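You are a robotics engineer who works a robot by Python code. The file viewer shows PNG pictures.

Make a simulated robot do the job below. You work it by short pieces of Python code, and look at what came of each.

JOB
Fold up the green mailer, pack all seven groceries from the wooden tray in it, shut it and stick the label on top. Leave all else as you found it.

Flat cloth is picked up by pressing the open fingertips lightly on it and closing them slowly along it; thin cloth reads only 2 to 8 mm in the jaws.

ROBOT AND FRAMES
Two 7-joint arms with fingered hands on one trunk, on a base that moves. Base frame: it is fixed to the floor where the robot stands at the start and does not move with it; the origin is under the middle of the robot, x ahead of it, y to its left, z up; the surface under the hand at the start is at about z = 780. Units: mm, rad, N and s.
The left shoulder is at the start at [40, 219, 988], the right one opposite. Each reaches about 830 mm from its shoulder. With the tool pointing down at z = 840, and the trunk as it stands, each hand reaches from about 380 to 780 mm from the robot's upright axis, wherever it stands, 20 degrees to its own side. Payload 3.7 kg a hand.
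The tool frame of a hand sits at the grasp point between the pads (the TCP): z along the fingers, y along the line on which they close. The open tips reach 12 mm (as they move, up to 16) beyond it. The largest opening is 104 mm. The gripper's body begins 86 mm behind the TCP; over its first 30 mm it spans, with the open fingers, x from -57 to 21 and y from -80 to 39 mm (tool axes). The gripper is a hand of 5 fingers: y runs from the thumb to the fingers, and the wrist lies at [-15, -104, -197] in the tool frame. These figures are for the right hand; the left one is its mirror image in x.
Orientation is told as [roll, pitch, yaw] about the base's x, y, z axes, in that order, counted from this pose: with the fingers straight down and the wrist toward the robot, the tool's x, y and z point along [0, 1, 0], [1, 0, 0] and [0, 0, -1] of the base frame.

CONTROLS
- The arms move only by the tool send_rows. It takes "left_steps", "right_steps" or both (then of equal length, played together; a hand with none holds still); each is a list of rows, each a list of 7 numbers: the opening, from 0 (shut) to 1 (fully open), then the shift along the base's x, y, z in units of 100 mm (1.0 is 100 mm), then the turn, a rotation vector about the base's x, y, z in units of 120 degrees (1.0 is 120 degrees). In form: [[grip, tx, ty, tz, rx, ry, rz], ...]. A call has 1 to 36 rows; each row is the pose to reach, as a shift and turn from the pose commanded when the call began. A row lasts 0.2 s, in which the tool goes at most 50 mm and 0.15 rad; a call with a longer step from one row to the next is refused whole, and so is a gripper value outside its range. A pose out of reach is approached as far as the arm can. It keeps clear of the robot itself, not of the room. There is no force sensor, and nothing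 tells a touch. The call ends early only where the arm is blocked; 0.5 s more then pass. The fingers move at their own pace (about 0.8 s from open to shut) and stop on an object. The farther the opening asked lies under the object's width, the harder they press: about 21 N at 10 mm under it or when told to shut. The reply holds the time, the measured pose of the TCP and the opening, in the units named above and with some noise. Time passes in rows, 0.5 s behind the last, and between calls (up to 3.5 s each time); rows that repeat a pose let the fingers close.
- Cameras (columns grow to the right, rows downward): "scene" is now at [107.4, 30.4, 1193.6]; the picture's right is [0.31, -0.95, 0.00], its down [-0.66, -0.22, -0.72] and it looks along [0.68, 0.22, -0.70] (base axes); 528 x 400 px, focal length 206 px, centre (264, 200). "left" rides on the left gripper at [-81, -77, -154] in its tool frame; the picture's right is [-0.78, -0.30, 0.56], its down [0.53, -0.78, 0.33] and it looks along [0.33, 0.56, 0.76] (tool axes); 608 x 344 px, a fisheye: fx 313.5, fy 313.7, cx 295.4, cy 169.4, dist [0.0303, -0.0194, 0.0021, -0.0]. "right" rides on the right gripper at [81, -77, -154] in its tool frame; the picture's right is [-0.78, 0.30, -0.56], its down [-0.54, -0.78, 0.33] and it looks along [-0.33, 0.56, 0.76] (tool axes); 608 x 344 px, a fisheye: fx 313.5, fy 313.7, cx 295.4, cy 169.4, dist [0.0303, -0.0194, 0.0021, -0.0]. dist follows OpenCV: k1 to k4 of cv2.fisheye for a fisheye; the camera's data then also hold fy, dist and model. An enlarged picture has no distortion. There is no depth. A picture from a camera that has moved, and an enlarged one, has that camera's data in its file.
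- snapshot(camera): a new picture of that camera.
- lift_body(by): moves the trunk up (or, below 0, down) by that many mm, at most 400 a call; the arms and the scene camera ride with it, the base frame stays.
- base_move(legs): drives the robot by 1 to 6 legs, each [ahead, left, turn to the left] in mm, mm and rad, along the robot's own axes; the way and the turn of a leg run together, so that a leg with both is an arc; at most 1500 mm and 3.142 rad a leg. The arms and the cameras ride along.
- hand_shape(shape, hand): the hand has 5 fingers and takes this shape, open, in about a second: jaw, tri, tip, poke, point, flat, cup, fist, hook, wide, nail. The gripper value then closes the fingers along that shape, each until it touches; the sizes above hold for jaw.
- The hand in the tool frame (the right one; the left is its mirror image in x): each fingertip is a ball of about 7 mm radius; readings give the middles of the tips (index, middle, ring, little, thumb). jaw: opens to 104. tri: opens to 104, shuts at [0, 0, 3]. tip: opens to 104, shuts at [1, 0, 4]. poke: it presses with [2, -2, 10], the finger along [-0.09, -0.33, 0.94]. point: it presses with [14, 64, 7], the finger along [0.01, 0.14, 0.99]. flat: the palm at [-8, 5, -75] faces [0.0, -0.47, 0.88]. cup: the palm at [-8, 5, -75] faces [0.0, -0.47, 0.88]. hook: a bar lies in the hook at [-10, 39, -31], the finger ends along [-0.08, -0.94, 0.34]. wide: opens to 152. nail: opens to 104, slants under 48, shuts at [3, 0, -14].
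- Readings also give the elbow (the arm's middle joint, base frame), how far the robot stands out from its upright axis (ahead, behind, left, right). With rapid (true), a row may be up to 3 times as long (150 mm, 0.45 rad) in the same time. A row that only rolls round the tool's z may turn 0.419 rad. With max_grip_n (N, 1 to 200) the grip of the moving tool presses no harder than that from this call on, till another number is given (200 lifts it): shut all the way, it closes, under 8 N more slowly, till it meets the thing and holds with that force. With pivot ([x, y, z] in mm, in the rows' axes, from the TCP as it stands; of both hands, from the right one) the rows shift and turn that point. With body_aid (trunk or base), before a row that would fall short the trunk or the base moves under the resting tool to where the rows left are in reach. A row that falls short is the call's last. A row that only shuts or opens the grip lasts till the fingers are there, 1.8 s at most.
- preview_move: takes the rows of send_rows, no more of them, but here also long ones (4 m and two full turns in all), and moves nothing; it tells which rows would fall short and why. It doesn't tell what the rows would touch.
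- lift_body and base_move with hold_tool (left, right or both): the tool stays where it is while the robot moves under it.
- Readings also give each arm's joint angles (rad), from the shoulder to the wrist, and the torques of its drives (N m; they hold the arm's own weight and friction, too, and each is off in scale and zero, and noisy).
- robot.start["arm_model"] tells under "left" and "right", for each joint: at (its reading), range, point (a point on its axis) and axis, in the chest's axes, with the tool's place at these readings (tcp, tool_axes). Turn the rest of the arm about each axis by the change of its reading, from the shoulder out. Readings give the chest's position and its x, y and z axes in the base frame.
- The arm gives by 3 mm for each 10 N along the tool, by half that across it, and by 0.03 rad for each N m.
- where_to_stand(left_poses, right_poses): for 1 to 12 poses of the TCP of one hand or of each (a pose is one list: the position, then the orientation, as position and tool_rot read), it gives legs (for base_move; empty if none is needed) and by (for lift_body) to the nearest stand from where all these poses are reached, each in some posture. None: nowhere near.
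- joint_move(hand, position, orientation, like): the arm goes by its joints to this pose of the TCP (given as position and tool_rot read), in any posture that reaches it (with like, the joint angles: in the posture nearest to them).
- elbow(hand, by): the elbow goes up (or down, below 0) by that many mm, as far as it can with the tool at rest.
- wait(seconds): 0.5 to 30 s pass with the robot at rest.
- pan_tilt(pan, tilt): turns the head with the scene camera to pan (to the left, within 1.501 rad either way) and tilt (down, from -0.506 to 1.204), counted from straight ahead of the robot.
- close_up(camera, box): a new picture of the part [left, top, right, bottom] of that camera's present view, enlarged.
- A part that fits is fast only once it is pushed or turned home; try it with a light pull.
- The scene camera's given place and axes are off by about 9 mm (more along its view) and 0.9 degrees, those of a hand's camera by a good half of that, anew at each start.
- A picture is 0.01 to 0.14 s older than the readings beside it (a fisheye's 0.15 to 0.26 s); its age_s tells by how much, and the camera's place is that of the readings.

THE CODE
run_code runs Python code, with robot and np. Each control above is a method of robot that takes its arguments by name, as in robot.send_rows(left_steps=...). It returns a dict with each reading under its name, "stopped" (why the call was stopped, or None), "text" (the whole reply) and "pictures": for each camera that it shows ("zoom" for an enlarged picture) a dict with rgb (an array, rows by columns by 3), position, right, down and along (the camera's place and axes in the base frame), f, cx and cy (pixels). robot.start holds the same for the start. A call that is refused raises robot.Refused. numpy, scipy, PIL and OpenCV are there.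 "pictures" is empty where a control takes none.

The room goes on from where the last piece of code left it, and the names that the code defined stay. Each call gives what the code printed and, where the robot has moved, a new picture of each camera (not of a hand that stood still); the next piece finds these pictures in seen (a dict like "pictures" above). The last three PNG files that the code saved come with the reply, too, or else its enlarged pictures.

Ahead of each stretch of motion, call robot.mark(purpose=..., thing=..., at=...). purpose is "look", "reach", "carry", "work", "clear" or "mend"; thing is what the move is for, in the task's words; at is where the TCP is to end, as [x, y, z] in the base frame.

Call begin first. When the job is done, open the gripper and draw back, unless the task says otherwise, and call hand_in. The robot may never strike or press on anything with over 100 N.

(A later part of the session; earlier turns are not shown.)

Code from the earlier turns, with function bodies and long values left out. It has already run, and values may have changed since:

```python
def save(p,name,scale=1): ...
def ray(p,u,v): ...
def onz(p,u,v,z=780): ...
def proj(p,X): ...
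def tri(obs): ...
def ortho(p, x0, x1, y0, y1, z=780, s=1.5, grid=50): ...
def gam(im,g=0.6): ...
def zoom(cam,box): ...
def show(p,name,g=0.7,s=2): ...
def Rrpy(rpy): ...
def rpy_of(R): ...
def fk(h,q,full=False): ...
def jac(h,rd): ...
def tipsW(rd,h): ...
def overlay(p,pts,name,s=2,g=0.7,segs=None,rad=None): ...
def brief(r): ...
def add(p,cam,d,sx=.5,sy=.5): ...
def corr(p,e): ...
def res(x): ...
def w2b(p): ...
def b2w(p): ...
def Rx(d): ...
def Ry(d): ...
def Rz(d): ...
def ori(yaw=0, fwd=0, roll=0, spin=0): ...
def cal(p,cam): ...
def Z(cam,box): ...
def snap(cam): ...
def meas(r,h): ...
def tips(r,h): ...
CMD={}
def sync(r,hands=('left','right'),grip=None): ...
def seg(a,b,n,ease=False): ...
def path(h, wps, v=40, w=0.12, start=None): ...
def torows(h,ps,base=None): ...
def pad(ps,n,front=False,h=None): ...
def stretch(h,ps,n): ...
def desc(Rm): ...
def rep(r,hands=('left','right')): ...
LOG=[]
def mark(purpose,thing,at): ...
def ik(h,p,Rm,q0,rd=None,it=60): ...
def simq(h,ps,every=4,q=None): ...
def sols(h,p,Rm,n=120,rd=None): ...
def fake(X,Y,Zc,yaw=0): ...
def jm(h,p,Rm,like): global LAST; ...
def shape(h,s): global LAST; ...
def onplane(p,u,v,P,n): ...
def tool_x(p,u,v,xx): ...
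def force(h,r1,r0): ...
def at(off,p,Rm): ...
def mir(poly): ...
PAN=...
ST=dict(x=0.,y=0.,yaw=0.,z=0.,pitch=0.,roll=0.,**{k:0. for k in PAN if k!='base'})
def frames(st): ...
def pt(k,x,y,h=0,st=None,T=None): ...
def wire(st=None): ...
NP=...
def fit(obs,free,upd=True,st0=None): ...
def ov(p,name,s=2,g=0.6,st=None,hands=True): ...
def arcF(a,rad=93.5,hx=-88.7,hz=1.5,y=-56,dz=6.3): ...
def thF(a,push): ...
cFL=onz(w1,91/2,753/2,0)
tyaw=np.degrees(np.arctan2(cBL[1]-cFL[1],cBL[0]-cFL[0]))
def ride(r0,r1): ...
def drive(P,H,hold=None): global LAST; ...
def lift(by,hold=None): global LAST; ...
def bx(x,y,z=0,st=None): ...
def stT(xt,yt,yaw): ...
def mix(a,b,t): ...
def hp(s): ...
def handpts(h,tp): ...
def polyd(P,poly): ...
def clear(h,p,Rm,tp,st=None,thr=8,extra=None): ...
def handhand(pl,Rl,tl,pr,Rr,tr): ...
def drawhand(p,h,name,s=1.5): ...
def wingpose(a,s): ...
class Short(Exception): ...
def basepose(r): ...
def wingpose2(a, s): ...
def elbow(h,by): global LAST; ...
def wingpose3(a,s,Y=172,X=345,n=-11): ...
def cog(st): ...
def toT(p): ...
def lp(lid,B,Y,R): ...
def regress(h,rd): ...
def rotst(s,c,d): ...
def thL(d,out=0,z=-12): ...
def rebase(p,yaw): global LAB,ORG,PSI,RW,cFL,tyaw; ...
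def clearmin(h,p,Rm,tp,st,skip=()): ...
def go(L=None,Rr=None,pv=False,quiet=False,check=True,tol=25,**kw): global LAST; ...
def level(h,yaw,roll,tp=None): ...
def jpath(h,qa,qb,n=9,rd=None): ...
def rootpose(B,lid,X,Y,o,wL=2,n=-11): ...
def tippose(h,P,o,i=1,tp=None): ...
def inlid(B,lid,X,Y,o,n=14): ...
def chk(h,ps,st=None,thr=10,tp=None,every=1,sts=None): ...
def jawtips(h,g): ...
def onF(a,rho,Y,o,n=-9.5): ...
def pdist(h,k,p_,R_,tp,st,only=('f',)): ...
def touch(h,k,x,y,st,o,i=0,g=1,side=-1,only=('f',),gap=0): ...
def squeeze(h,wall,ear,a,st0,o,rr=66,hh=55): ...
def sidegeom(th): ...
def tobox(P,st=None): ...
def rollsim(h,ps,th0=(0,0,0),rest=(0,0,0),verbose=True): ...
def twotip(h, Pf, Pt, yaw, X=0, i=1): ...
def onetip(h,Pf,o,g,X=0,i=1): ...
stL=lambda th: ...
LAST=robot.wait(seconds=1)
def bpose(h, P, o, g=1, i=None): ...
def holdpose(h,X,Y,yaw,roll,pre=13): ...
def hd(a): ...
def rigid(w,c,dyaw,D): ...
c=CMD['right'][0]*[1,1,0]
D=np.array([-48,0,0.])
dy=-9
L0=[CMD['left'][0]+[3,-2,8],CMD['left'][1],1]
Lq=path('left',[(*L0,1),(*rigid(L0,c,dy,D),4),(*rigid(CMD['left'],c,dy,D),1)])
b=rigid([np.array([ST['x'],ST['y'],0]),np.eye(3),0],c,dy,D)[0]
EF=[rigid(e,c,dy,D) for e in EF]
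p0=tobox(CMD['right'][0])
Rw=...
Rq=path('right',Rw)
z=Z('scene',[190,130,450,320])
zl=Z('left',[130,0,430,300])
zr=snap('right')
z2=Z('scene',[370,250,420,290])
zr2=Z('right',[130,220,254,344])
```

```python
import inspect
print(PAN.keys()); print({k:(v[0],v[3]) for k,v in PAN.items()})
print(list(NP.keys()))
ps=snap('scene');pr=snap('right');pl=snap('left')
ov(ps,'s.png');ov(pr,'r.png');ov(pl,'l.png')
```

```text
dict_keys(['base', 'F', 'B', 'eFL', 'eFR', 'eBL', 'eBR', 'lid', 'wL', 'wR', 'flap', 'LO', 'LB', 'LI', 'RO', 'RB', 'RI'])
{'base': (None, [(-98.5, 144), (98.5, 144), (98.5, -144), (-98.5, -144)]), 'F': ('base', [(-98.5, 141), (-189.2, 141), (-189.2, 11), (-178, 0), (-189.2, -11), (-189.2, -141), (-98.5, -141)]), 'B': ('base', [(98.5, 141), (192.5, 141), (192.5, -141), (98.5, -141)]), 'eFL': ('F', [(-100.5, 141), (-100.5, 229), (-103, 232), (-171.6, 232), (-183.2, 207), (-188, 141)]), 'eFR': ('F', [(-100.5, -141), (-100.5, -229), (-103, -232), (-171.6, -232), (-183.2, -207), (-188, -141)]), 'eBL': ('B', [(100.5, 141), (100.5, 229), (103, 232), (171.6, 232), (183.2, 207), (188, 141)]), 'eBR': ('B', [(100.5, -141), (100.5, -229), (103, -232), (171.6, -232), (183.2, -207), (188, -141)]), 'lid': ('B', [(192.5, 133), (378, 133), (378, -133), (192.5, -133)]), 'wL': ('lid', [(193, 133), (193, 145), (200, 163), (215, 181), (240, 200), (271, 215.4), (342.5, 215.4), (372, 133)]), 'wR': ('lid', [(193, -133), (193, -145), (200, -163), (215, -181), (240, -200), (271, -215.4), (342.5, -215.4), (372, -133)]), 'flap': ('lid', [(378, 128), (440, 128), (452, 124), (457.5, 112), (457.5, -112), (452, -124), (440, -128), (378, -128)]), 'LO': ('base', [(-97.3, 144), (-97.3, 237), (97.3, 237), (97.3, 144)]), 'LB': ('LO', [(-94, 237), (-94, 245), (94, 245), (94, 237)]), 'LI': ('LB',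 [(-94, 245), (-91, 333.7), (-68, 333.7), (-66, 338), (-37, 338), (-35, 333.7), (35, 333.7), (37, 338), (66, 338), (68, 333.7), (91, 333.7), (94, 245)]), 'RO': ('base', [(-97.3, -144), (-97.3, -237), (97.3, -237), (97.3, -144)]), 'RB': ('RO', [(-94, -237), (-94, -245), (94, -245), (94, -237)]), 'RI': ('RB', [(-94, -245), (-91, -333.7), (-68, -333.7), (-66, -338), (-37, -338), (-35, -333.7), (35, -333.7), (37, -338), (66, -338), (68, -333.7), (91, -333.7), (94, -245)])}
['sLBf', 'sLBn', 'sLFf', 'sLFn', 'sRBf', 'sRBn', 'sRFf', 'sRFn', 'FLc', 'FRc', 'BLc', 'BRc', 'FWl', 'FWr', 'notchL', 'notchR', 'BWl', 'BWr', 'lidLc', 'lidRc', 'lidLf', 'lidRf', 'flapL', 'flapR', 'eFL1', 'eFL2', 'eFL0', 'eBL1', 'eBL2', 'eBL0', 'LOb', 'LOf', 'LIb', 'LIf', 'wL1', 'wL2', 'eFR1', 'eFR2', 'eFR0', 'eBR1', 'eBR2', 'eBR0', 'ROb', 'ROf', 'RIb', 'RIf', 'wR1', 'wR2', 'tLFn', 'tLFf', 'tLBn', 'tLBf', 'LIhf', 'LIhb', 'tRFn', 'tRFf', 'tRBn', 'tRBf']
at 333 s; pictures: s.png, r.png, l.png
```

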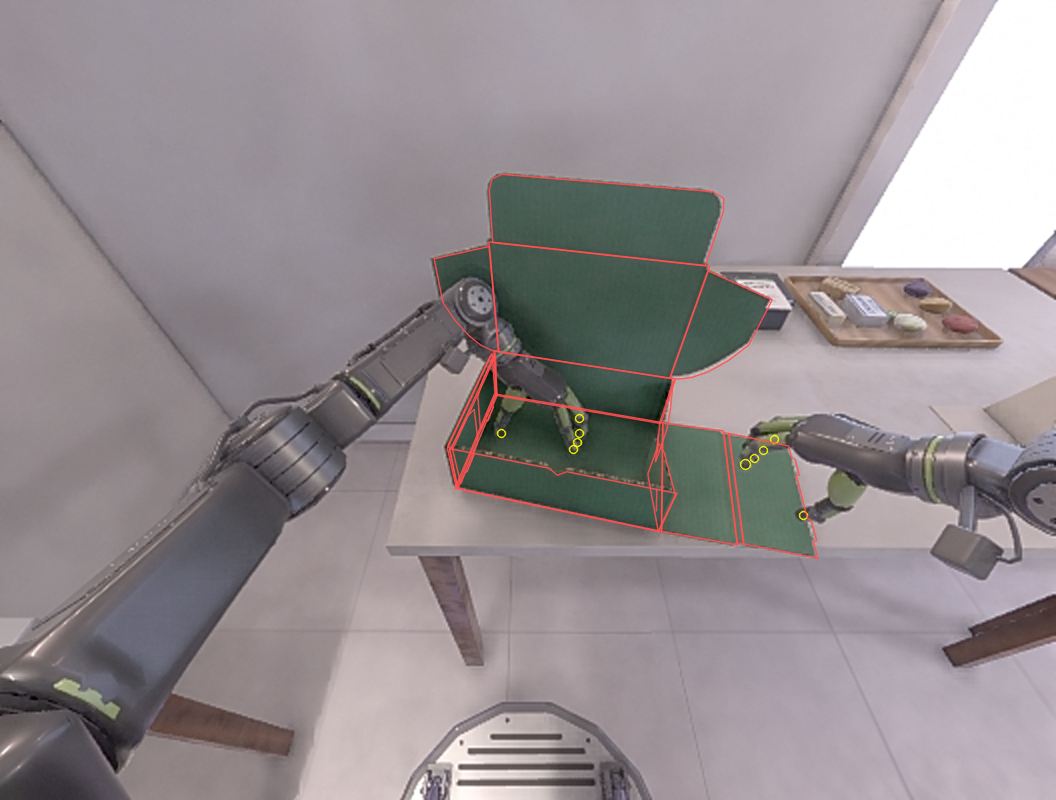

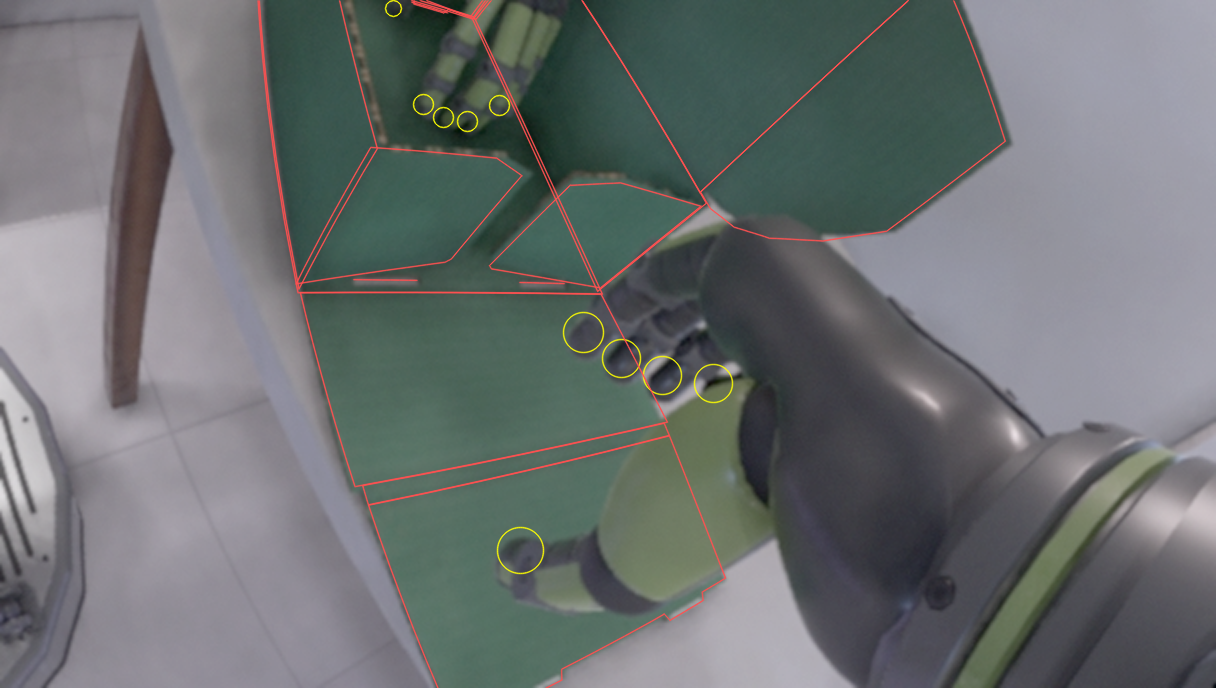

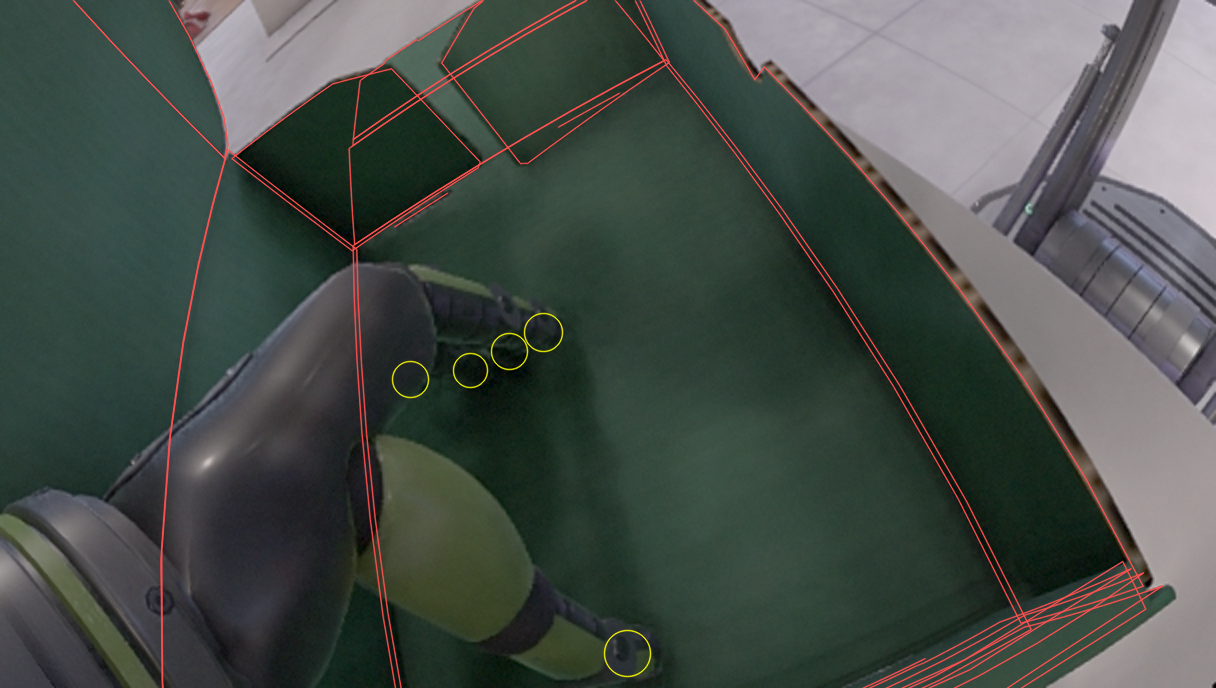

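```python
zr=Z('right',[130,40,330,170]);zl=Z('left',[180,0,350,120])
ov(zr,'r.png',s=1.6,g=0.45,hands=False);ov(zl,'l.png',s=1.6,g=0.45,hands=False)
print(zr['rgb'].shape,zl['rgb'].shape,zr['position'],zl['position'])
for i,r in enumerate(LOG[-22:]):
    p_,R_=meas(r,'left');print(i,r['time'],p_.round(),desc(R_).round(),r['left_grip_width'],[np.round(tobox(t)).tolist() for t in tips(r,'left')[[1,4]]])
```

```text
(608, 608, 3) (608, 608, 3) [-264.8 -250.5  234.2] [-32.  129.1 186.3]
0 234.3 [ 15. 192.  95.] [-76.  75.   0.] 64.2 [[-8.0, 194.0, 132.0], [-28.0, 207.0, 56.0]]
1 238.0 [ 31. 124.  79.] [-91.  14.   0.] 63.6 [[27.0, 103.0, 85.0], [-1.0, 176.0, 66.0]]
2 240.8 [ 29. 123.  56.] [-95.  -1.   0.] 63.6 [[23.0, 100.0, 52.0], [-1.0, 176.0, 53.0]]
3 244.6 [ 31. 138.  49.] [-95.  -0.   0.] 35.8 [[20.0, 129.0, 45.0], [2.0, 173.0, 47.0]]
4 248.0 [ 31. 144.  48.] [-95.  -0.   0.] 23.8 [[16.0, 138.0, 44.0], [0.0, 174.0, 46.0]]
5 258.8 [  3. 129.  59.] [-95.  -0.   0.] 58.9 [[-5.0, 101.0, 54.0], [-26.0, 173.0, 55.0]]
6 264.8 [ 16. 152.  45.] [-95.   0.   0.] 16.8 [[-0.0, 151.0, 43.0], [-16.0, 168.0, 45.0]]
7 267.6 [ 17. 151.  36.] [-95.   0.   0.] 15.2 [[-0.0, 151.0, 35.0], [-12.0, 168.0, 36.0]]
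8 270.5 [ 18. 150.  17.] [-95.   0.   1.] 11.1 [[2.0, 150.0, 16.0], [-13.0, 170.0, 14.0]]
9 274.9 [ 18. 149.  14.] [-95.   0.   2.] 12.4 [[2.0, 150.0, 13.0], [-12.0, 169.0, 13.0]]
10 278.8 [ 18. 147.  13.] [-95.   1.   2.] 13.2 [[2.0, 149.0, 11.0], [-12.0, 169.0, 10.0]]
11 281.5 [ 18. 146.  46.] [-95.  -0.   0.] 51.1 [[6.0, 126.0, 42.0], [-15.0, 191.0, 43.0]]
12 288.7 [41. 55. 13.] [-95.   3. -11.] 98.0 [[51.0, 17.0, 12.0], [23.0, 133.0, 8.0]]
13 290.4 [40. 56. 12.] [-95.   4. -11.] 97.9 [[51.0, 17.0, 10.0], [20.0, 137.0, 10.0]]
14 291.8 [41. 56. 12.] [-95.   4. -11.] 97.4 [[52.0, 17.0, 10.0], [22.0, 134.0, 8.0]]
15 294.6 [41. 56. 14.] [-95.   3. -11.] 95.1 [[51.0, 17.0, 11.0], [21.0, 133.0, 11.0]]
16 300.1 [40. 53. 14.] [-95.   3. -11.] 94.7 [[52.0, 15.0, 10.0], [24.0, 130.0, 9.0]]
17 307.0 [41. 54. 14.] [-95.   3. -11.] 93.9 [[52.0, 16.0, 11.0], [24.0, 131.0, 10.0]]
18 308.3 [40. 54. 14.] [-95.   3. -11.] 92.7 [[52.0, 16.0, 11.0], [23.0, 131.0, 10.0]]
19 318.6 [41. 54. 14.] [-95.   3. -11.] 93.5 [[52.0, 16.0, 11.0], [24.0, 131.0, 10.0]]
20 322.7 [14. 36. 15.] [-104.    2.  -11.] 92.3 [[22.0, -10.0, 12.0], [13.0, 106.0, 12.0]]
21 326.9 [10. 33. 14.] [-105.    3.  -11.] 95.2 [[17.0, -15.0, 11.0], [6.0, 103.0, 12.0]]
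at 335 s; pictures: r.png, l.png
```

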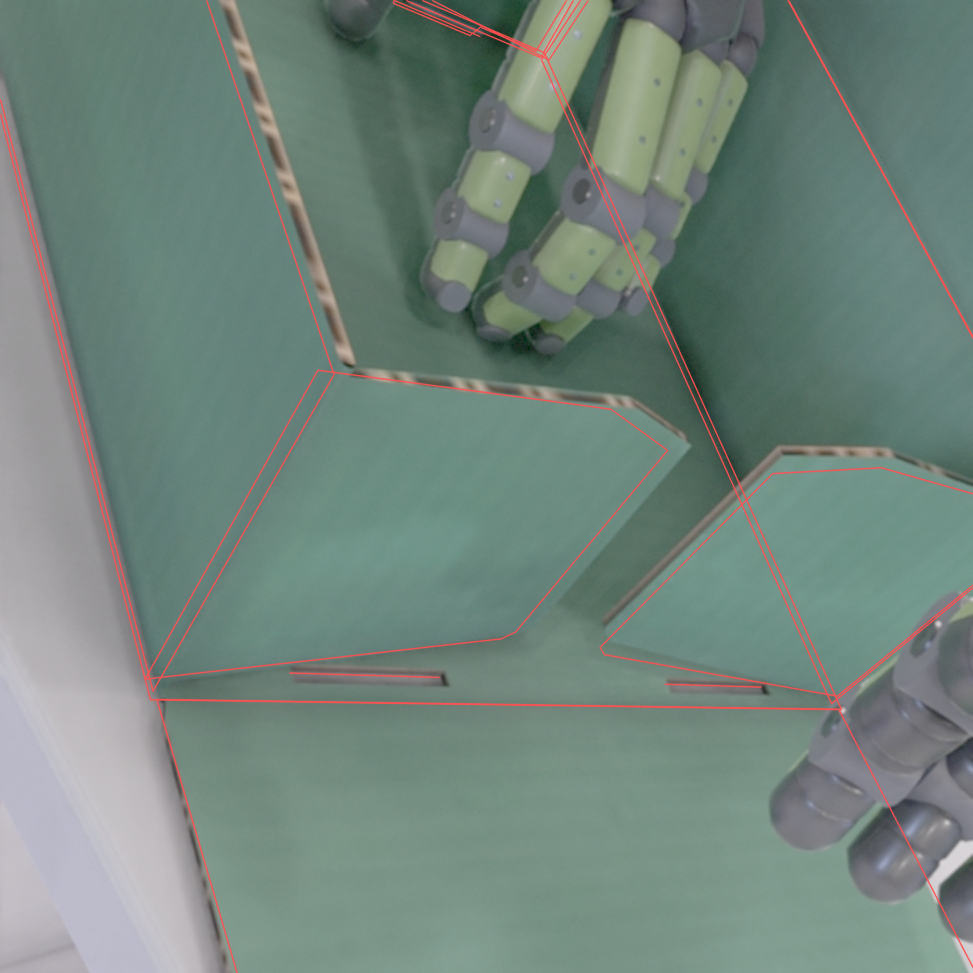

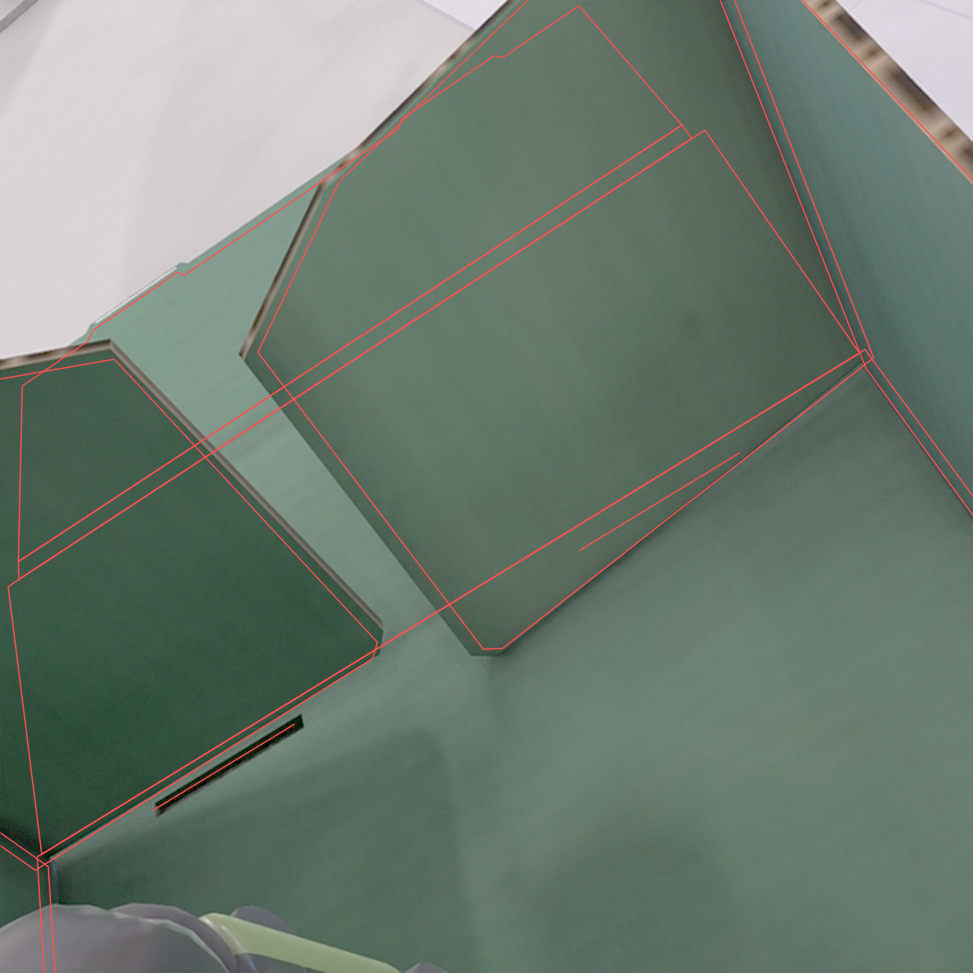

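```python
ST['B']=84;ST['lid']=9
h='right';g=0.62
def ftip(P,o,g=g,i=1):
    R_=ori(*o);return at(jawtips('right',g)[i],np.array(P,float),R_),R_,g
print('corner',pt('RI',-91,-333.7),pt('RI',-94,-245),pt('RI',-91,-290))
print('table edge',cFL,tyaw)
W1=[ftip((-205,-285,55),(22,38,0)),ftip((-204,-290,-18),(15,58,0)),ftip((-167,-290,-18),(15,58,0)),ftip((-166,-290,22),(15,60,0)),ftip((-140,-287,50),(20,62,0)),ftip((-118,-268,90),(35,66,0)),ftip((-80,-225,122),(50,70,0))]
W1.append(twotip('right',(170,134),(190,57),hd(71),X=-35))
rows=path('right',W1,v=30)
def phi_of(p_,R_,g):
    # panel angle at which the hand just touches from below
    for a in np.arange(100,-1,-0.5):
        st=dict(ST,RO=a,RB=-3,RI=0);X,rad,nm=handpts('right',jawtips('right',g));X=X@R_.T+p_;T=frames(st);best=(1e9,'')
        for k in ('RO','RB','RI'):
            Ti=np.linalg.inv(T[k]);d=polyd(X@Ti[:3,:3].T+Ti[:3,3],PAN[k][3])-rad;i=d.argmin()
            if d[i]<best[0]: best=(d[i],k+':'+nm[i],(X@Ti[:3,:3].T+Ti[:3,3])[i].round())
        if best[0]<0: return a,best[1],best[2]
    return None
q=LAST['right_joint angles']
for i,(p_,R_,g_) in enumerate(rows):
    q,e,el=ik('right',p_,R_,q);tp=jawtips('right',g_)@R_.T+p_
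    print(i,p_.round(),'IK!' if e>0.01 else '',np.round(q,1).tolist(),el.round(),'f',tp[1].round(),'t',tp[4].round(),phi_of(p_,R_,g_),[c for c in clear('right',p_,R_,jawtips('right',g_),thr=8,extra=el) if c[0]!='R'])
```

```text
corner [-174.3 -312.5    6.7] [-156.7 -225.5    8.8] [-164.2 -270.     7.7]
table edge [-155.   230.7    0. ] 0.0
0 [-151. -253.   83.]  [0.6, 1.9, -1.1, 2.4, 1.3, -0.1, 0.2] [-499. -478.  382.] f [-113. -241.   91.] t [-182. -273.   69.] (np.float64(62.0), 'RI:f0_1', array([ -74., -336.,   -8.])) []
1 [-173. -261.   71.]  [1.0, 1.9, -1.6, 2.4, 0.9, -0.0, 0.3] [-544. -474.  356.] f [-135. -252.   82.] t [-204. -280.   53.] (np.float64(55.0), 'RI:f0_2', array([ -93., -329.,   -8.])) []
2 [-195. -270.   58.]  [1.3, 2.0, -2.0, 2.4, 0.8, 0.1, 0.3] [-589. -462.  331.] f [-158. -263.   73.] t [-225. -286.   38.] (np.float64(46.0), 'RI:f1_3', array([ -94., -334.,   -8.])) []
3 [-218. -279.   46.]  [1.4, 2.2, -2.2, 2.4, 0.8, 0.2, 0.2] [-622. -445.  318.] f [-181. -274.   64.] t [-247. -292.   23.] (np.float64(24.5), 'RI:f2_8', array([ -98., -325.,   -3.])) []
4 [-240. -288.   34.]  [1.5, 2.2, -2.4, 2.3, 0.7, 0.4, 0.2] [-644. -431.  311.] f [-205. -285.   55.] t [-267. -299.    8.] None []
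5 [-237. -287.   13.] IK! [1.6, 2.2, -2.5, 2.2, 0.8, 0.5, -0.0] [-632. -439.  290.] f [-204. -286.   37.] t [-263. -297.  -16.] None []
6 [-235. -287.   -8.]  [1.2, 1.7, -2.5, 2.1, 1.3, 1.1, -0.4] [-502. -486.  308.] f [-204. -287.   19.] t [-258. -295.  -39.] None []
7 [-233. -286.  -28.]  [1.0, 1.5, -2.5, 2.0, 1.4, 1.4, -0.5] [-439. -486.  274.] f [-204. -289.    1.] t [-253. -293.  -62.] None []
8 [-230. -286.  -49.]  [0.9, 1.3, -2.5, 1.9, 1.5, 1.7, -0.5] [-397. -473.  233.] f [-204. -290.  -18.] t [-248. -291.  -84.] None []
9 [-212. -286.  -49.]  [0.9, 1.3, -2.5, 1.9, 1.5, 1.6, -0.5] [-393. -473.  235.] f [-186. -290.  -18.] t [-230. -291.  -84.] None []
10 [-193. -286.  -49.]  [1.0, 1.3, -2.5, 1.9, 1.5, 1.6, -0.5] [-389. -472.  237.] f [-167. -290.  -18.] t [-211. -291.  -84.] (np.float64(3.5), 'RI:f2_6', array([ -96., -334.,   -6.])) ['table:f2_8=3']
11 [-192. -286.  -30.]  [1.0, 1.4, -2.5, 1.9, 1.5, 1.6, -0.5] [-402. -478.  250.] f [-166. -290.    2.] t [-210. -291.  -65.] (np.float64(10.0), 'RI:f1_6', array([ -99., -317.,   -3.])) ['table:f2_8=4']
12 [-191. -286.  -10.]  [1.0, 1.4, -2.5, 2.0, 1.4, 1.5, -0.5] [-417. -483.  263.] f [-166. -290.   22.] t [-208. -290.  -46.] (np.float64(16.5), 'RI:f1_6', array([ -99., -320.,   -3.])) []
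13 [-178. -285.    4.]  [1.1, 1.5, -2.5, 2.0, 1.4, 1.4, -0.4] [-427. -485.  273.] f [-153. -288.   36.] t [-194. -290.  -32.] (np.float64(24.5), 'RI:f1_5', array([ -93., -327.,   -7.])) []
14 [-164. -284.   17.]  [1.2, 1.5, -2.5, 2.0, 1.3, 1.3, -0.4] [-437. -487.  280.] f [-140. -287.   50.] t [-180. -290.  -19.] (np.float64(30.0), 'RI:f1_4', array([ -88., -336.,   -7.])) []
15 [-156. -280.   30.]  [1.2, 1.5, -2.4, 2.0, 1.2, 1.3, -0.2] [-445. -488.  285.] f [-133. -281.   63.] t [-170. -286.   -6.] (np.float64(34.0), 'RI:f1_4', array([ -81., -337.,   -7.])) ['table:th10=7']
16 [-148. -275.   43.]  [1.3, 1.6, -2.4, 1.9, 1.1, 1.2, -0.1] [-449. -488.  288.] f [-125. -274.   77.] t [-161. -282.    6.] (np.float64(38.5), 'RI:f0_4', array([ -90., -327.,   -8.])) ['table:th10=0']
17 [-140. -270.   56.]  [1.3, 1.6, -2.4, 1.9, 1.1, 1.2, -0.0] [-449. -488.  289.] f [-118. -268.   90.] t [-152. -278.   19.] (np.float64(42.5), 'RI:f0_4', array([ -84., -331.,   -8.])) []
18 [-127. -257.   66.]  [1.3, 1.5, -2.3, 1.9, 1.0, 1.2, 0.1] [-436. -487.  287.] f [-105. -254.  101.] t [-137. -266.   28.] (np.float64(48.0), 'RI:f0_6', array([ -62., -309.,   -7.])) []
19 [-113. -244.   76.]  [1.4, 1.5, -2.3, 1.8, 0.9, 1.2, 0.2] [-420. -485.  285.] f [ -93. -239.  111.] t [-121. -253.   38.] (np.float64(54.5), 'RI:f0_8', array([ -43., -287.,   -6.])) []
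20 [ -99. -231.   86.]  [1.4, 1.4, -2.3, 1.8, 0.9, 1.2, 0.3] [-401. -482.  283.] f [ -80. -225.  122.] t [-106. -240.   48.] (np.float64(62.0), 'RI:f0_8', array([ -35., -286.,   -6.])) []
21 [ -91. -205.   91.]  [1.4, 1.3, -2.3, 1.7, 0.9, 1.2, 0.3] [-375. -476.  278.] f [ -73. -199.  128.] t [ -96. -213.   53.] (np.float64(73.0), 'RI:f0_8', array([ -34., -279.,   -7.])) []
22 [ -82. -179.   96.]  [1.4, 1.2, -2.3, 1.7, 0.9, 1.3, 0.3] [-350. -467.  272.] f [ -65. -173.  133.] t [ -87. -186.   57.] (np.float64(84.5), 'RI:f0_8', array([ -33., -278.,   -7.])) []
at 335 s; pictures: none, as the robot has not moved
```

```python
print([ (j['range']) for j in robot.start['arm_model']['right']['joints']] if 'joints' in robot.start['arm_model']['right'] else robot.start['arm_model']['right'].keys())
def showrows(rows,q=None):
    q=LAST['right_joint angles'] if q is None else q
    for i,(p_,R_,g_) in enumerate(rows):
        q,e,el=ik('right',p_,R_,q);tp=jawtips('right',g_)@R_.T+p_
        print(i,p_.round(),'IK!' if e>0.01 else '',np.round(q,1).tolist(),el.round(),'f',tp[1].round(),'t',tp[4].round(),phi_of(p_,R_,g_),[c for c in clear('right',p_,R_,jawtips('right',g_),thr=8,extra=el) if c[0]!='R'])
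WA=[ftip((-140,-275,70),(28,28,0),0.9),ftip((-198,-288,45),(20,44,0),1),ftip((-202,-290,-16),(15,52,0),1)]
WB=[ftip((-167,-290,-16),(15,54,0),1),ftip((-166,-288,20),(15,56,0),1),ftip((-135,-275,50),(20,58,0),1),ftip((-112,-248,92),(33,62,0),0.9),ftip((-80,-210,122),(48,70,0),0.72)]
WB.append(twotip('right',(170,134),(190,57),hd(71),X=-35))
rA=path('right',WA,v=35);rB=path('right',WB,v=30,start=rA[-1])
showrows(rA+rB)
go(Rr=rA+rB,pv=True);
```

```text
dict_keys(['at', 'range', 'point', 'axis', 'slides', 'tcp', 'tool_axes'])
0 [-149. -259.   79.]  [0.2, 2.0, -0.8, 2.3, 1.7, 0.1, -0.2] [-470. -467.  426.] f [-107. -244.   89.] t [-184. -282.   64.] (np.float64(60.5), 'RI:f0_1', array([ -70., -337.,   -9.])) []
1 [-169. -274.   64.]  [0.3, 2.0, -1.1, 2.3, 1.5, 0.3, -0.1] [-489. -468.  418.] f [-123. -259.   79.] t [-207. -297.   43.] (np.float64(51.5), 'RI:f0_2', array([ -85., -332.,   -8.])) []
2 [-189. -289.   48.]  [0.3, 2.0, -1.3, 2.3, 1.4, 0.5, -0.2] [-489. -469.  416.] f [-140. -275.   70.] t [-230. -311.   21.] (np.float64(41.5), 'RI:f0_3', array([ -98., -333.,   -4.])) []
3 [-207. -290.   34.]  [0.3, 1.9, -1.4, 2.3, 1.4, 0.7, -0.3] [-487. -475.  400.] f [-159. -279.   62.] t [-248. -310.    2.] (np.float64(35.0), 'RI:f1_4', array([ -97., -337.,   -3.])) []
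4 [-226. -292.   21.]  [0.3, 1.9, -1.6, 2.3, 1.4, 0.9, -0.3] [-482. -481.  377.] f [-178. -283.   53.] t [-266. -309.  -17.] (np.float64(21.0), 'RI:f2_8', array([ -93., -330.,   -6.])) []
5 [-244. -293.    7.]  [0.3, 1.8, -1.7, 2.2, 1.3, 1.2, -0.4] [-474. -486.  347.] f [-198. -288.   45.] t [-283. -308.  -36.] None []
6 [-243. -292.  -27.]  [0.2, 1.6, -1.8, 2.1, 1.4, 1.3, -0.5] [-462. -489.  296.] f [-200. -289.   15.] t [-280. -303.  -72.] None []
7 [-243. -290.  -60.]  [0.2, 1.4, -1.8, 1.9, 1.4, 1.4, -0.5] [-451. -483.  246.] f [-202. -290.  -16.] t [-276. -299. -108.] None []
8 [-225. -290.  -61.]  [0.3, 1.4, -1.8, 1.9, 1.4, 1.4, -0.5] [-448. -482.  242.] f [-184. -290.  -16.] t [-257. -299. -109.] None []
9 [-206. -290.  -61.]  [0.3, 1.4, -1.7, 1.9, 1.4, 1.4, -0.5] [-444. -480.  237.] f [-167. -290.  -16.] t [-238. -298. -110.] (np.float64(1.5), 'RI:f1_7', array([ -95., -313.,   -6.])) ['table:f2_8=3']
10 [-205. -288.  -44.]  [0.3, 1.4, -1.7, 1.9, 1.4, 1.4, -0.5] [-447. -483.  248.] f [-166. -289.    2.] t [-236. -297.  -94.] (np.float64(7.5), 'RI:f1_7', array([ -95., -313.,   -6.])) ['table:f2_8=3']
11 [-204. -287.  -27.]  [0.3, 1.5, -1.7, 2.0, 1.4, 1.4, -0.5] [-450. -485.  260.] f [-166. -288.   20.] t [-234. -295.  -77.] (np.float64(13.5), 'RI:f1_7', array([ -95., -314.,   -6.])) []
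12 [-187. -282.  -12.]  [0.3, 1.5, -1.7, 2.0, 1.4, 1.3, -0.4] [-450. -486.  268.] f [-150. -281.   35.] t [-216. -291.  -63.] (np.float64(23.0), 'RI:f1_5', array([ -96., -320.,   -5.])) []
13 [-171. -277.    2.]  [0.4, 1.5, -1.7, 2.0, 1.3, 1.2, -0.4] [-450. -487.  275.] f [-135. -275.   50.] t [-199. -287.  -49.] (np.float64(30.0), 'RI:f1_4', array([ -91., -325.,   -8.])) []
14 [-156. -266.   24.]  [0.4, 1.6, -1.6, 2.0, 1.2, 1.2, -0.3] [-452. -488.  285.] f [-123. -261.   71.] t [-180. -278.  -26.] (np.float64(38.0), 'RI:f1_4', array([ -80., -324.,   -8.])) []
15 [-142. -255.   46.]  [0.5, 1.6, -1.6, 2.0, 1.1, 1.1, -0.1] [-452. -488.  290.] f [-112. -248.   92.] t [-161. -268.   -2.] (np.float64(46.5), 'RI:f0_6', array([ -71., -298.,   -7.])) ['table:th10=-2']
16 [-128. -242.   58.]  [0.5, 1.5, -1.5, 1.9, 1.0, 1.1, 0.0] [-445. -487.  281.] f [-102. -235.  102.] t [-144. -254.   11.] (np.float64(53.5), 'RI:f0_8', array([ -51., -278.,   -7.])) ['table:th10=3']
17 [-114. -229.   70.]  [0.6, 1.5, -1.5, 1.9, 0.9, 1.1, 0.1] [-435. -486.  270.] f [ -91. -222.  112.] t [-126. -241.   25.] (np.float64(60.5), 'RI:f0_8', array([ -45., -277.,   -6.])) []
18 [-101. -217.   82.]  [0.6, 1.4, -1.5, 1.8, 0.8, 1.1, 0.2] [-424. -483.  258.] f [ -80. -210.  122.] t [-109. -227.   39.] (np.float64(67.5), 'RI:f0_8', array([ -38., -279.,   -6.])) []
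19 [ -91. -198.   89.]  [0.7, 1.4, -1.4, 1.8, 0.8, 1.1, 0.3] [-409. -478.  244.] f [ -73. -191.  128.] t [ -98. -206.   48.] (np.float64(76.0), 'RI:f0_8', array([ -36., -277.,   -7.])) []
20 [ -82. -179.   96.]  [0.7, 1.3, -1.4, 1.7, 0.7, 1.1, 0.4] [-393. -472.  231.] f [ -65. -173.  133.] t [ -87. -186.   57.] (np.float64(84.5), 'RI:f0_8', array([ -33., -278.,   -7.])) []
21 rows every row is in reach
at 337 s; pictures: scene
```

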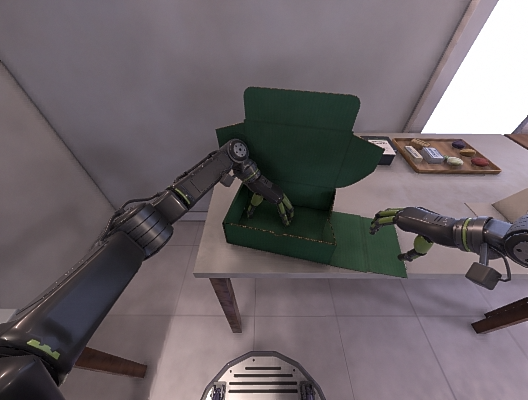

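```python
mark('reach','right side panel of the green mailer',WB[0][0])
rB1=path('right',WB[:1],v=20,start=rA[-1])
go(Rr=rA+rB1,quiet=True)
z1=Z('right',[150,60,450,344]);ov(z1,'r1.png',s=1.3,g=0.6)
rep(LAST,('right',))
```

```text
t 339.8 stopped None
 right p [-208.2 -289.7  -61. ] err [-1.9 -0.1  0.4] yfr [15.1 54.1 -0.2] w 103.8 jaw q [0.52, 1.39, -2.02, 1.88, 1.44, 1.44, -0.46] elb [-427. -477.  242.]
at 340 s; pictures: scene, right, r1.png
```

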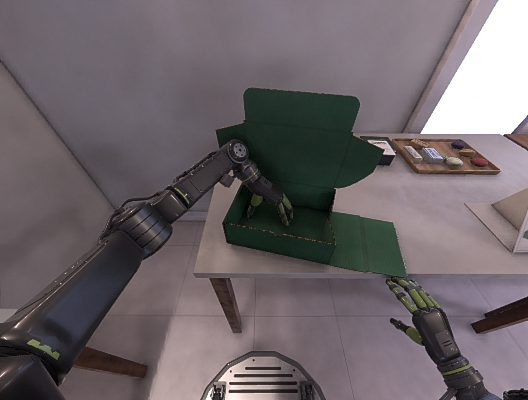

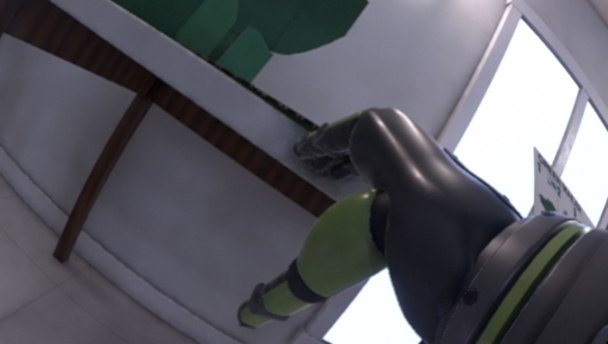

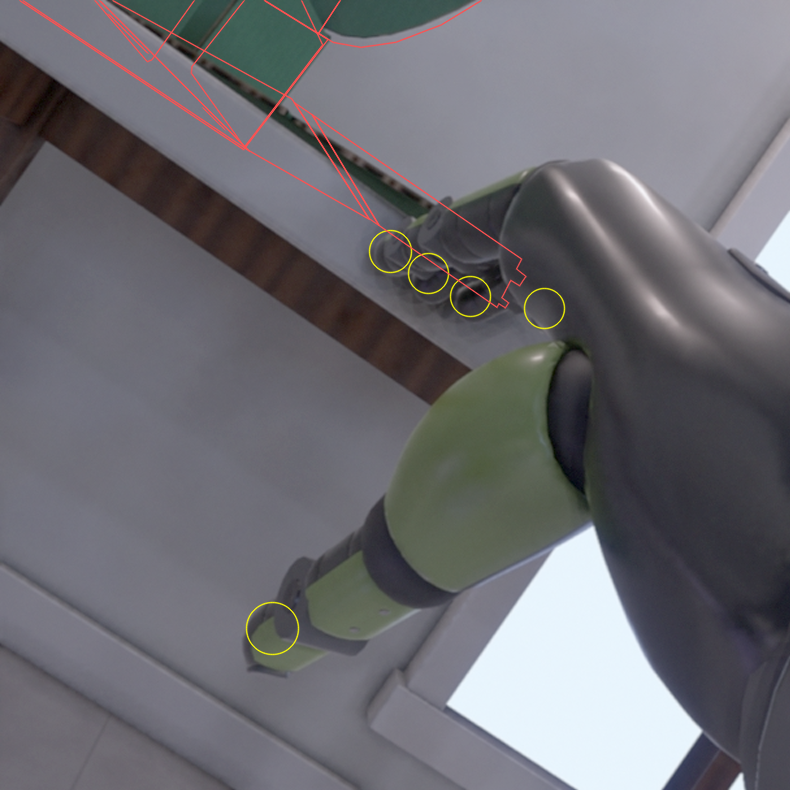

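```python
WB2=[ftip((-165,-288,20),(15,56,0),1),ftip((-138,-275,52),(20,58,0),1),ftip((-125,-250,95),(30,59,0),0.78)]
rB2=path('right',WB2,v=20);showrows(rB2)
mark('work','right side panel of the green mailer',WB2[-1][0])
go(Rr=rB2,quiet=True);rep(LAST)
zs=Z('scene',[200,80,480,300]);ov(zs,'s.png',s=2,g=0.6,st=dict(ST,RO=45))
```

```text
0 [-205. -288.  -44.]  [0.5, 1.4, -2.0, 1.9, 1.4, 1.4, -0.5] [-436. -481.  250.] f [-166. -289.    2.] t [-236. -297.  -94.] (np.float64(7.5), 'RI:f1_7', array([ -95., -313.,   -6.])) ['table:f2_8=3']
1 [-203. -287.  -27.]  [0.6, 1.5, -2.0, 2.0, 1.4, 1.4, -0.5] [-442. -483.  261.] f [-165. -288.   20.] t [-233. -295.  -77.] (np.float64(14.0), 'RI:f1_7', array([ -94., -313.,   -7.])) []
2 [-193. -284.  -16.]  [0.6, 1.5, -2.0, 2.0, 1.4, 1.4, -0.4] [-444. -484.  268.] f [-156. -284.   31.] t [-223. -293.  -67.] (np.float64(20.5), 'RI:f1_6', array([ -93., -316.,   -8.])) []
3 [-184. -280.   -6.]  [0.6, 1.5, -2.0, 2.0, 1.4, 1.3, -0.4] [-446. -485.  274.] f [-147. -279.   41.] t [-212. -290.  -57.] (np.float64(26.0), 'RI:f1_5', array([ -93., -320.,   -8.])) []
4 [-174. -277.    4.]  [0.6, 1.5, -1.9, 2.0, 1.3, 1.3, -0.4] [-448. -486.  279.] f [-138. -275.   52.] t [-202. -287.  -47.] (np.float64(30.5), 'RI:f1_4', array([ -94., -326.,   -8.])) []
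5 [-169. -271.   17.]  [0.7, 1.6, -1.9, 2.0, 1.3, 1.2, -0.3] [-454. -486.  288.] f [-135. -269.   63.] t [-195. -282.  -32.] (np.float64(35.0), 'RI:f1_4', array([ -90., -326.,   -9.])) []
6 [-164. -266.   30.]  [0.7, 1.6, -1.9, 2.1, 1.3, 1.2, -0.3] [-459. -487.  296.] f [-132. -262.   74.] t [-188. -277.  -17.] (np.float64(39.0), 'RI:f1_4', array([ -87., -327.,   -8.])) []
7 [-159. -260.   43.]  [0.7, 1.6, -1.9, 2.1, 1.2, 1.1, -0.2] [-464. -487.  303.] f [-128. -256.   84.] t [-181. -272.   -1.] (np.float64(43.5), 'RI:f0_5', array([ -91., -309.,   -7.])) []
8 [-154. -255.   56.]  [0.7, 1.6, -1.8, 2.1, 1.2, 1.0, -0.2] [-469. -487.  309.] f [-125. -250.   95.] t [-174. -266.   14.] (np.float64(48.0), 'RI:f0_5', array([ -88., -312.,   -8.])) []
t 342.6 stopped None
 left p [10.4 33.7 14.1] err [ 2.1 -3.6 12.3] yfr [-104.1    2.9  -11.2] w 93.4 jaw q [1.16, 0.1, -1.03, 0.82, 1.66, -1.53, -1.15] elb [-160.  282.  196.]
 right p [-153.6 -253.2   56.9] err [0.9 1.5 0.6] yfr [30.1 59.2  0.1] w 68.0 jaw q [0.7, 1.65, -1.8, 2.09, 1.18, 1.06, -0.2] elb [-466. -484.  313.]
at 343 s; pictures: scene, right, s.png
```

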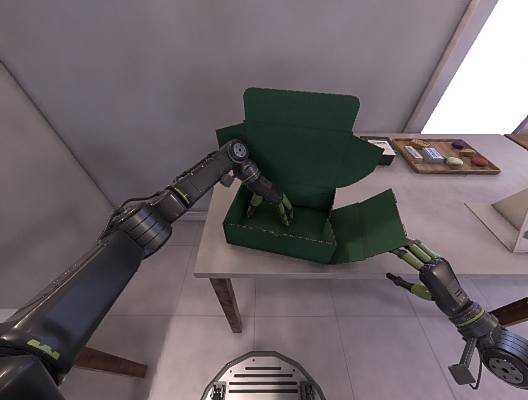

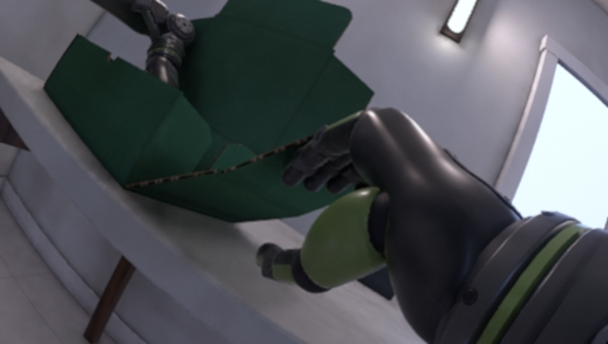

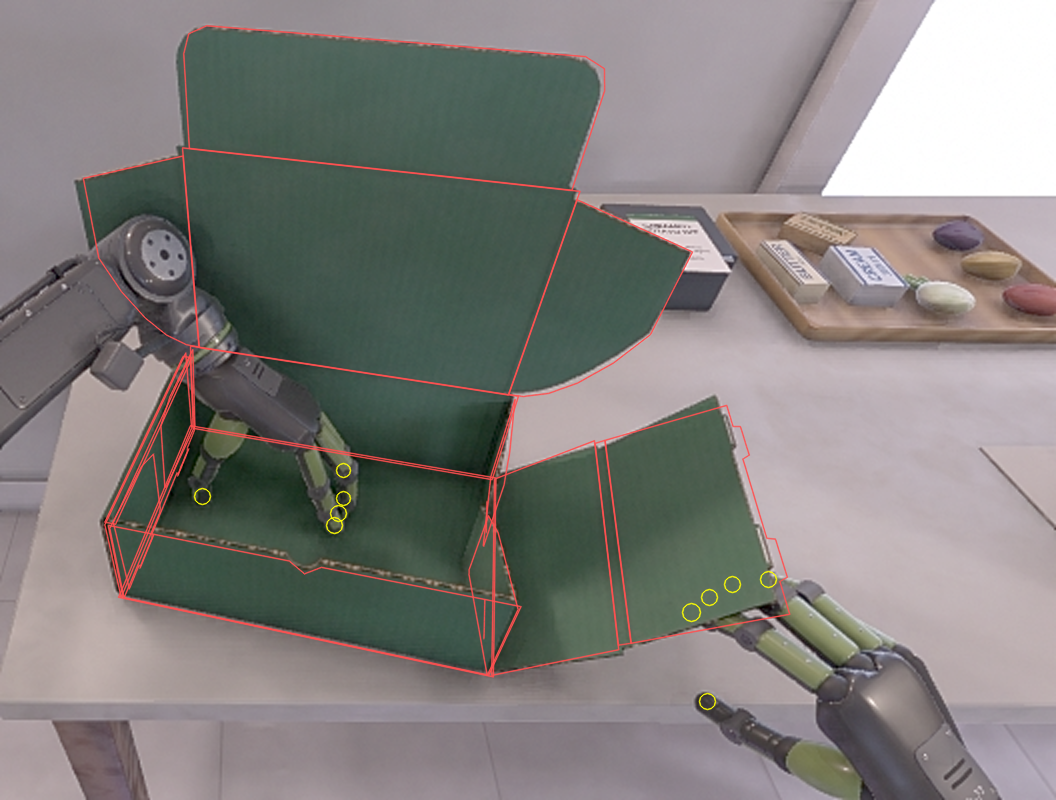

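```python
seq=[((170,134),(190,57),71,-35),((155,155),(166,77),74,-33),((124,151),(155,79),77,-30),((100,135),(153.5,77),80,-28),((83,109),(153.5,73),82,-26),((77,84),(153.5,65),84,-24),((75,68),(153.5,58),86,-22),((75,53),(153.5,54),88,-20)]
WR=[ftip((-85,-212,122),(48,69,0),0.68)]+[twotip('right',a,b,hd(c),X=x) for a,b,c,x in seq]
rR=path('right',WR,v=25)
q=LAST['right_joint angles'];pl_,Rl_=meas(LAST,'left');tl=(tips(LAST,'left')-pl_)@Rl_
for i,(p_,R_,g_) in enumerate(rR):
    q,e,el=ik('right',p_,R_,q);tp=jawtips('right',g_)@R_.T+p_
    print(i,p_.round(),desc(R_).round(),round(g_,2),'IK!' if e>0.01 else '',np.round(q,1).tolist(),el.round(),'f0',tobox(tp[0]).round(),'f3',tobox(tp[3]).round(),'t',tobox(tp[4]).round(),handhand(pl_,Rl_,tl,p_,R_,jawtips('right',g_)),[c for c in clear('right',p_,R_,jawtips('right',g_),thr=8,extra=el) if c[0]!='R'])
for a in (0,30,60,90,120):
    st=dict(ST,RO=90,RB=a/2,RI=a/2);print(a,[c for c in clear('left',pl_,Rl_,tl,st=st,thr=40) if c[0]=='R'],tobox(pt('RI',91,-333.7,st=st)).round(),'wing',tobox(pt('wR',215,-181)).round(),tobox(pt('wR',271,-215)).round())
go(Rr=rR,pv=True);
```

```text
0 [-138. -243.   65.] [36. 62.  0.] 0.75  [0.7, 1.6, -1.8, 2.0, 1.1, 1.0, -0.1] [-455. -489.  298.] f0 [ -60. -235.  104.] f3 [ -36. -281.  113.] t [ -85. -272.   24.] (223, 'f1_4', 'f0_8') []
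1 [-122. -231.   75.] [42. 66.  0.] 0.71  [0.8, 1.5, -1.7, 1.9, 1.0, 1.1, 0.1] [-441. -487.  285.] f0 [ -51. -221.  113.] f3 [ -22. -264.  121.] t [ -68. -255.   33.] (210, 'f1_4', 'f0_8') []
2 [-106. -219.   84.] [48. 69.  0.] 0.68  [0.8, 1.5, -1.7, 1.8, 0.9, 1.1, 0.2] [-423. -484.  270.] f0 [ -42. -208.  122.] f3 [  -9. -248.  129.] t [ -52. -238.   43.] (197, 'f1_4', 'f0_8') []
3 [ -94. -199.   90.] [53. 72.  0.] 0.65  [0.8, 1.4, -1.7, 1.8, 0.8, 1.1, 0.3] [-404. -479.  255.] f0 [ -38. -187.  128.] f3 [  -1. -225.  134.] t [ -43. -214.   50.] (179, 'f1_3', 'f0_8') []
4 [ -82. -179.   96.] [58. 75.  0.] 0.62  [0.9, 1.3, -1.6, 1.7, 0.8, 1.2, 0.4] [-383. -472.  241.] f0 [ -33. -167.  133.] f3 [   6. -201.  139.] t [ -35. -190.   57.] (161, 'f1_3', 'f1_8') []
5 [ -80. -170.  106.] [59. 78.  0.] 0.62  [0.9, 1.3, -1.6, 1.7, 0.8, 1.2, 0.4] [-374. -468.  234.] f0 [ -34. -160.  144.] f3 [   6. -193.  148.] t [ -34. -178.   67.] (155, 'f1_5', 'th10') ['table:fore=2']
6 [ -77. -160.  116.] [61. 82.  0.] 0.61  [0.9, 1.2, -1.6, 1.7, 0.8, 1.2, 0.4] [-365. -463.  227.] f0 [ -35. -153.  154.] f3 [   6. -185.  157.] t [ -33. -166.   77.] (145, 'f1_4', 'th10') ['table:fore=-4']
7 [ -74. -154.  116.] [62. 76. -0.] 0.61  [0.9, 1.3, -1.6, 1.7, 0.7, 1.1, 0.4] [-368. -467.  237.] f0 [ -33. -142.  153.] f3 [   9. -174.  158.] t [ -32. -162.   77.] (141, 'f1_4', 'th10') []
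8 [ -71. -147.  116.] [63. 71. -0.] 0.61  [1.0, 1.3, -1.6, 1.8, 0.7, 1.0, 0.5] [-370. -469.  246.] f0 [ -31. -132.  152.] f3 [  12. -162.  158.] t [ -31. -159.   78.] (137, 'f1_2', 'f1_8') []
9 [ -68. -141.  116.] [64. 66. -0.] 0.61  [1.0, 1.3, -1.6, 1.8, 0.6, 0.9, 0.6] [-370. -471.  254.] f0 [ -28. -122.  150.] f3 [  15. -151.  158.] t [ -30. -155.   79.] (127, 'f1_2', 'f1_8') []
10 [ -65. -137.  113.] [65. 60. -0.] 0.62  [1.1, 1.3, -1.7, 1.8, 0.5, 0.8, 0.7] [-371. -473.  263.] f0 [ -27. -114.  145.] f3 [  17. -141.  155.] t [ -29. -155.   78.] (117, 'f1_2', 'f1_8') []
11 [ -63. -133.  110.] [66. 53. -0.] 0.62  [1.2, 1.3, -1.7, 1.9, 0.4, 0.7, 0.8] [-370. -473.  271.] f0 [ -26. -106.  139.] f3 [  19. -131.  152.] t [ -29. -154.   77.] (107, 'f1_2', 'f1_8') []
12 [ -61. -129.  108.] [67. 47.  0.] 0.62  [1.3, 1.3, -1.8, 1.9, 0.2, 0.6, 1.0] [-365. -473.  279.] f0 [-24. -99. 134.] f3 [  21. -121.  148.] t [ -28. -153.   77.] (98, 'f1_2', 'f1_8') []
13 [ -60. -126.  103.] [67. 40. -0.] 0.62  [1.4, 1.3, -1.8, 1.9, -0.0, 0.5, 1.3] [-357. -471.  290.] f0 [-23. -93. 125.] f3 [  22. -113.  141.] t [ -27. -154.   75.] (89, 'f1_2', 'f1_8') []
14 [ -58. -123.   98.] [68. 34. -0.] 0.62  [1.6, 1.3, -2.0, 1.9, -0.2, 0.5, 1.5] [-346. -468.  304.] f0 [-23. -87. 117.] f3 [  24. -105.  134.] t [ -27. -154.   74.] (80, 'f1_2', 'f1_8') []
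15 [ -57. -120.   93.] [69. 27.  0.] 0.62  [1.8, 1.2, -2.1, 1.9, -0.4, 0.5, 1.7] [-330. -461.  322.] f0 [-22. -82. 108.] f3 [ 25. -98. 126.] t [ -26. -153.   73.] (71, 'f1_2', 'f2_8') []
16 [ -56. -119.   85.] [70. 20. -0.] 0.62  [1.9, 1.1, -2.2, 1.9, -0.5, 0.5, 1.9] [-313. -451.  343.] f0 [-22. -79.  95.] f3 [ 25. -92. 114.] t [ -25. -154.   69.] (62, 'f1_3', 'f2_8') []
17 [ -55. -117.   77.] [71. 14.  0.] 0.62  [2.0, 1.0, -2.3, 1.9, -0.6, 0.5, 2.0] [-293. -436.  365.] f0 [-22. -77.  83.] f3 [ 26. -86. 102.] t [ -24. -153.   65.] (55, 'f1_3', 'f2_8') []
18 [ -54. -117.   71.] [72. 11. -0.] 0.62  [2.0, 1.0, -2.4, 1.9, -0.6, 0.5, 2.1] [-282. -426.  376.] f0 [-22. -76.  75.] f3 [ 26. -84.  95.] t [ -23. -154.   61.] (51, 'f1_4', 'f2_8') []
19 [ -54. -116.   65.] [73.  7.  0.] 0.62  [2.0, 0.9, -2.4, 1.9, -0.7, 0.5, 2.1] [-272. -416.  385.] f0 [-22. -75.  67.] f3 [ 26. -81.  87.] t [ -22. -153.   58.] (47, 'f1_4', 'f2_8') []
20 [ -53. -116.   61.] [74.  3. -0.] 0.61  [2.1, 0.9, -2.4, 1.9, -0.7, 0.5, 2.1] [-260. -402.  398.] f0 [-23. -75.  59.] f3 [ 26. -79.  79.] t [ -21. -154.   56.] (44, 'f1_4', 'f2_7') []
21 [ -53. -116.   56.] [75. -1.  0.] 0.61  [2.1, 0.8, -2.5, 1.8, -0.7, 0.5, 2.2] [-249. -387.  410.] f0 [-23. -76.  52.] f3 [ 25. -77.  72.] t [ -20. -153.   54.] (41, 'f0_3', 'f1_5') []
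0 [] [  91. -143.  191.] wing [ 107. -181.  117.] [ 106. -215.  173.]
30 [] [ 91. -96. 178.] wing [ 107. -181.  117.] [ 106. -215.  173.]
60 [] [ 91. -62. 144.] wing [ 107. -181.  117.] [ 106. -215.  173.]
90 ['RI:f1_2=34'] [ 91. -50.  99.] wing [ 107. -181.  117.] [ 106. -215.  173.]
120 ['RI:f1_4=31'] [ 91. -61.  53.] wing [ 107. -181.  117.] [ 106. -215.  173.]
22 rows every row is in reach
at 345 s; pictures: scene
```

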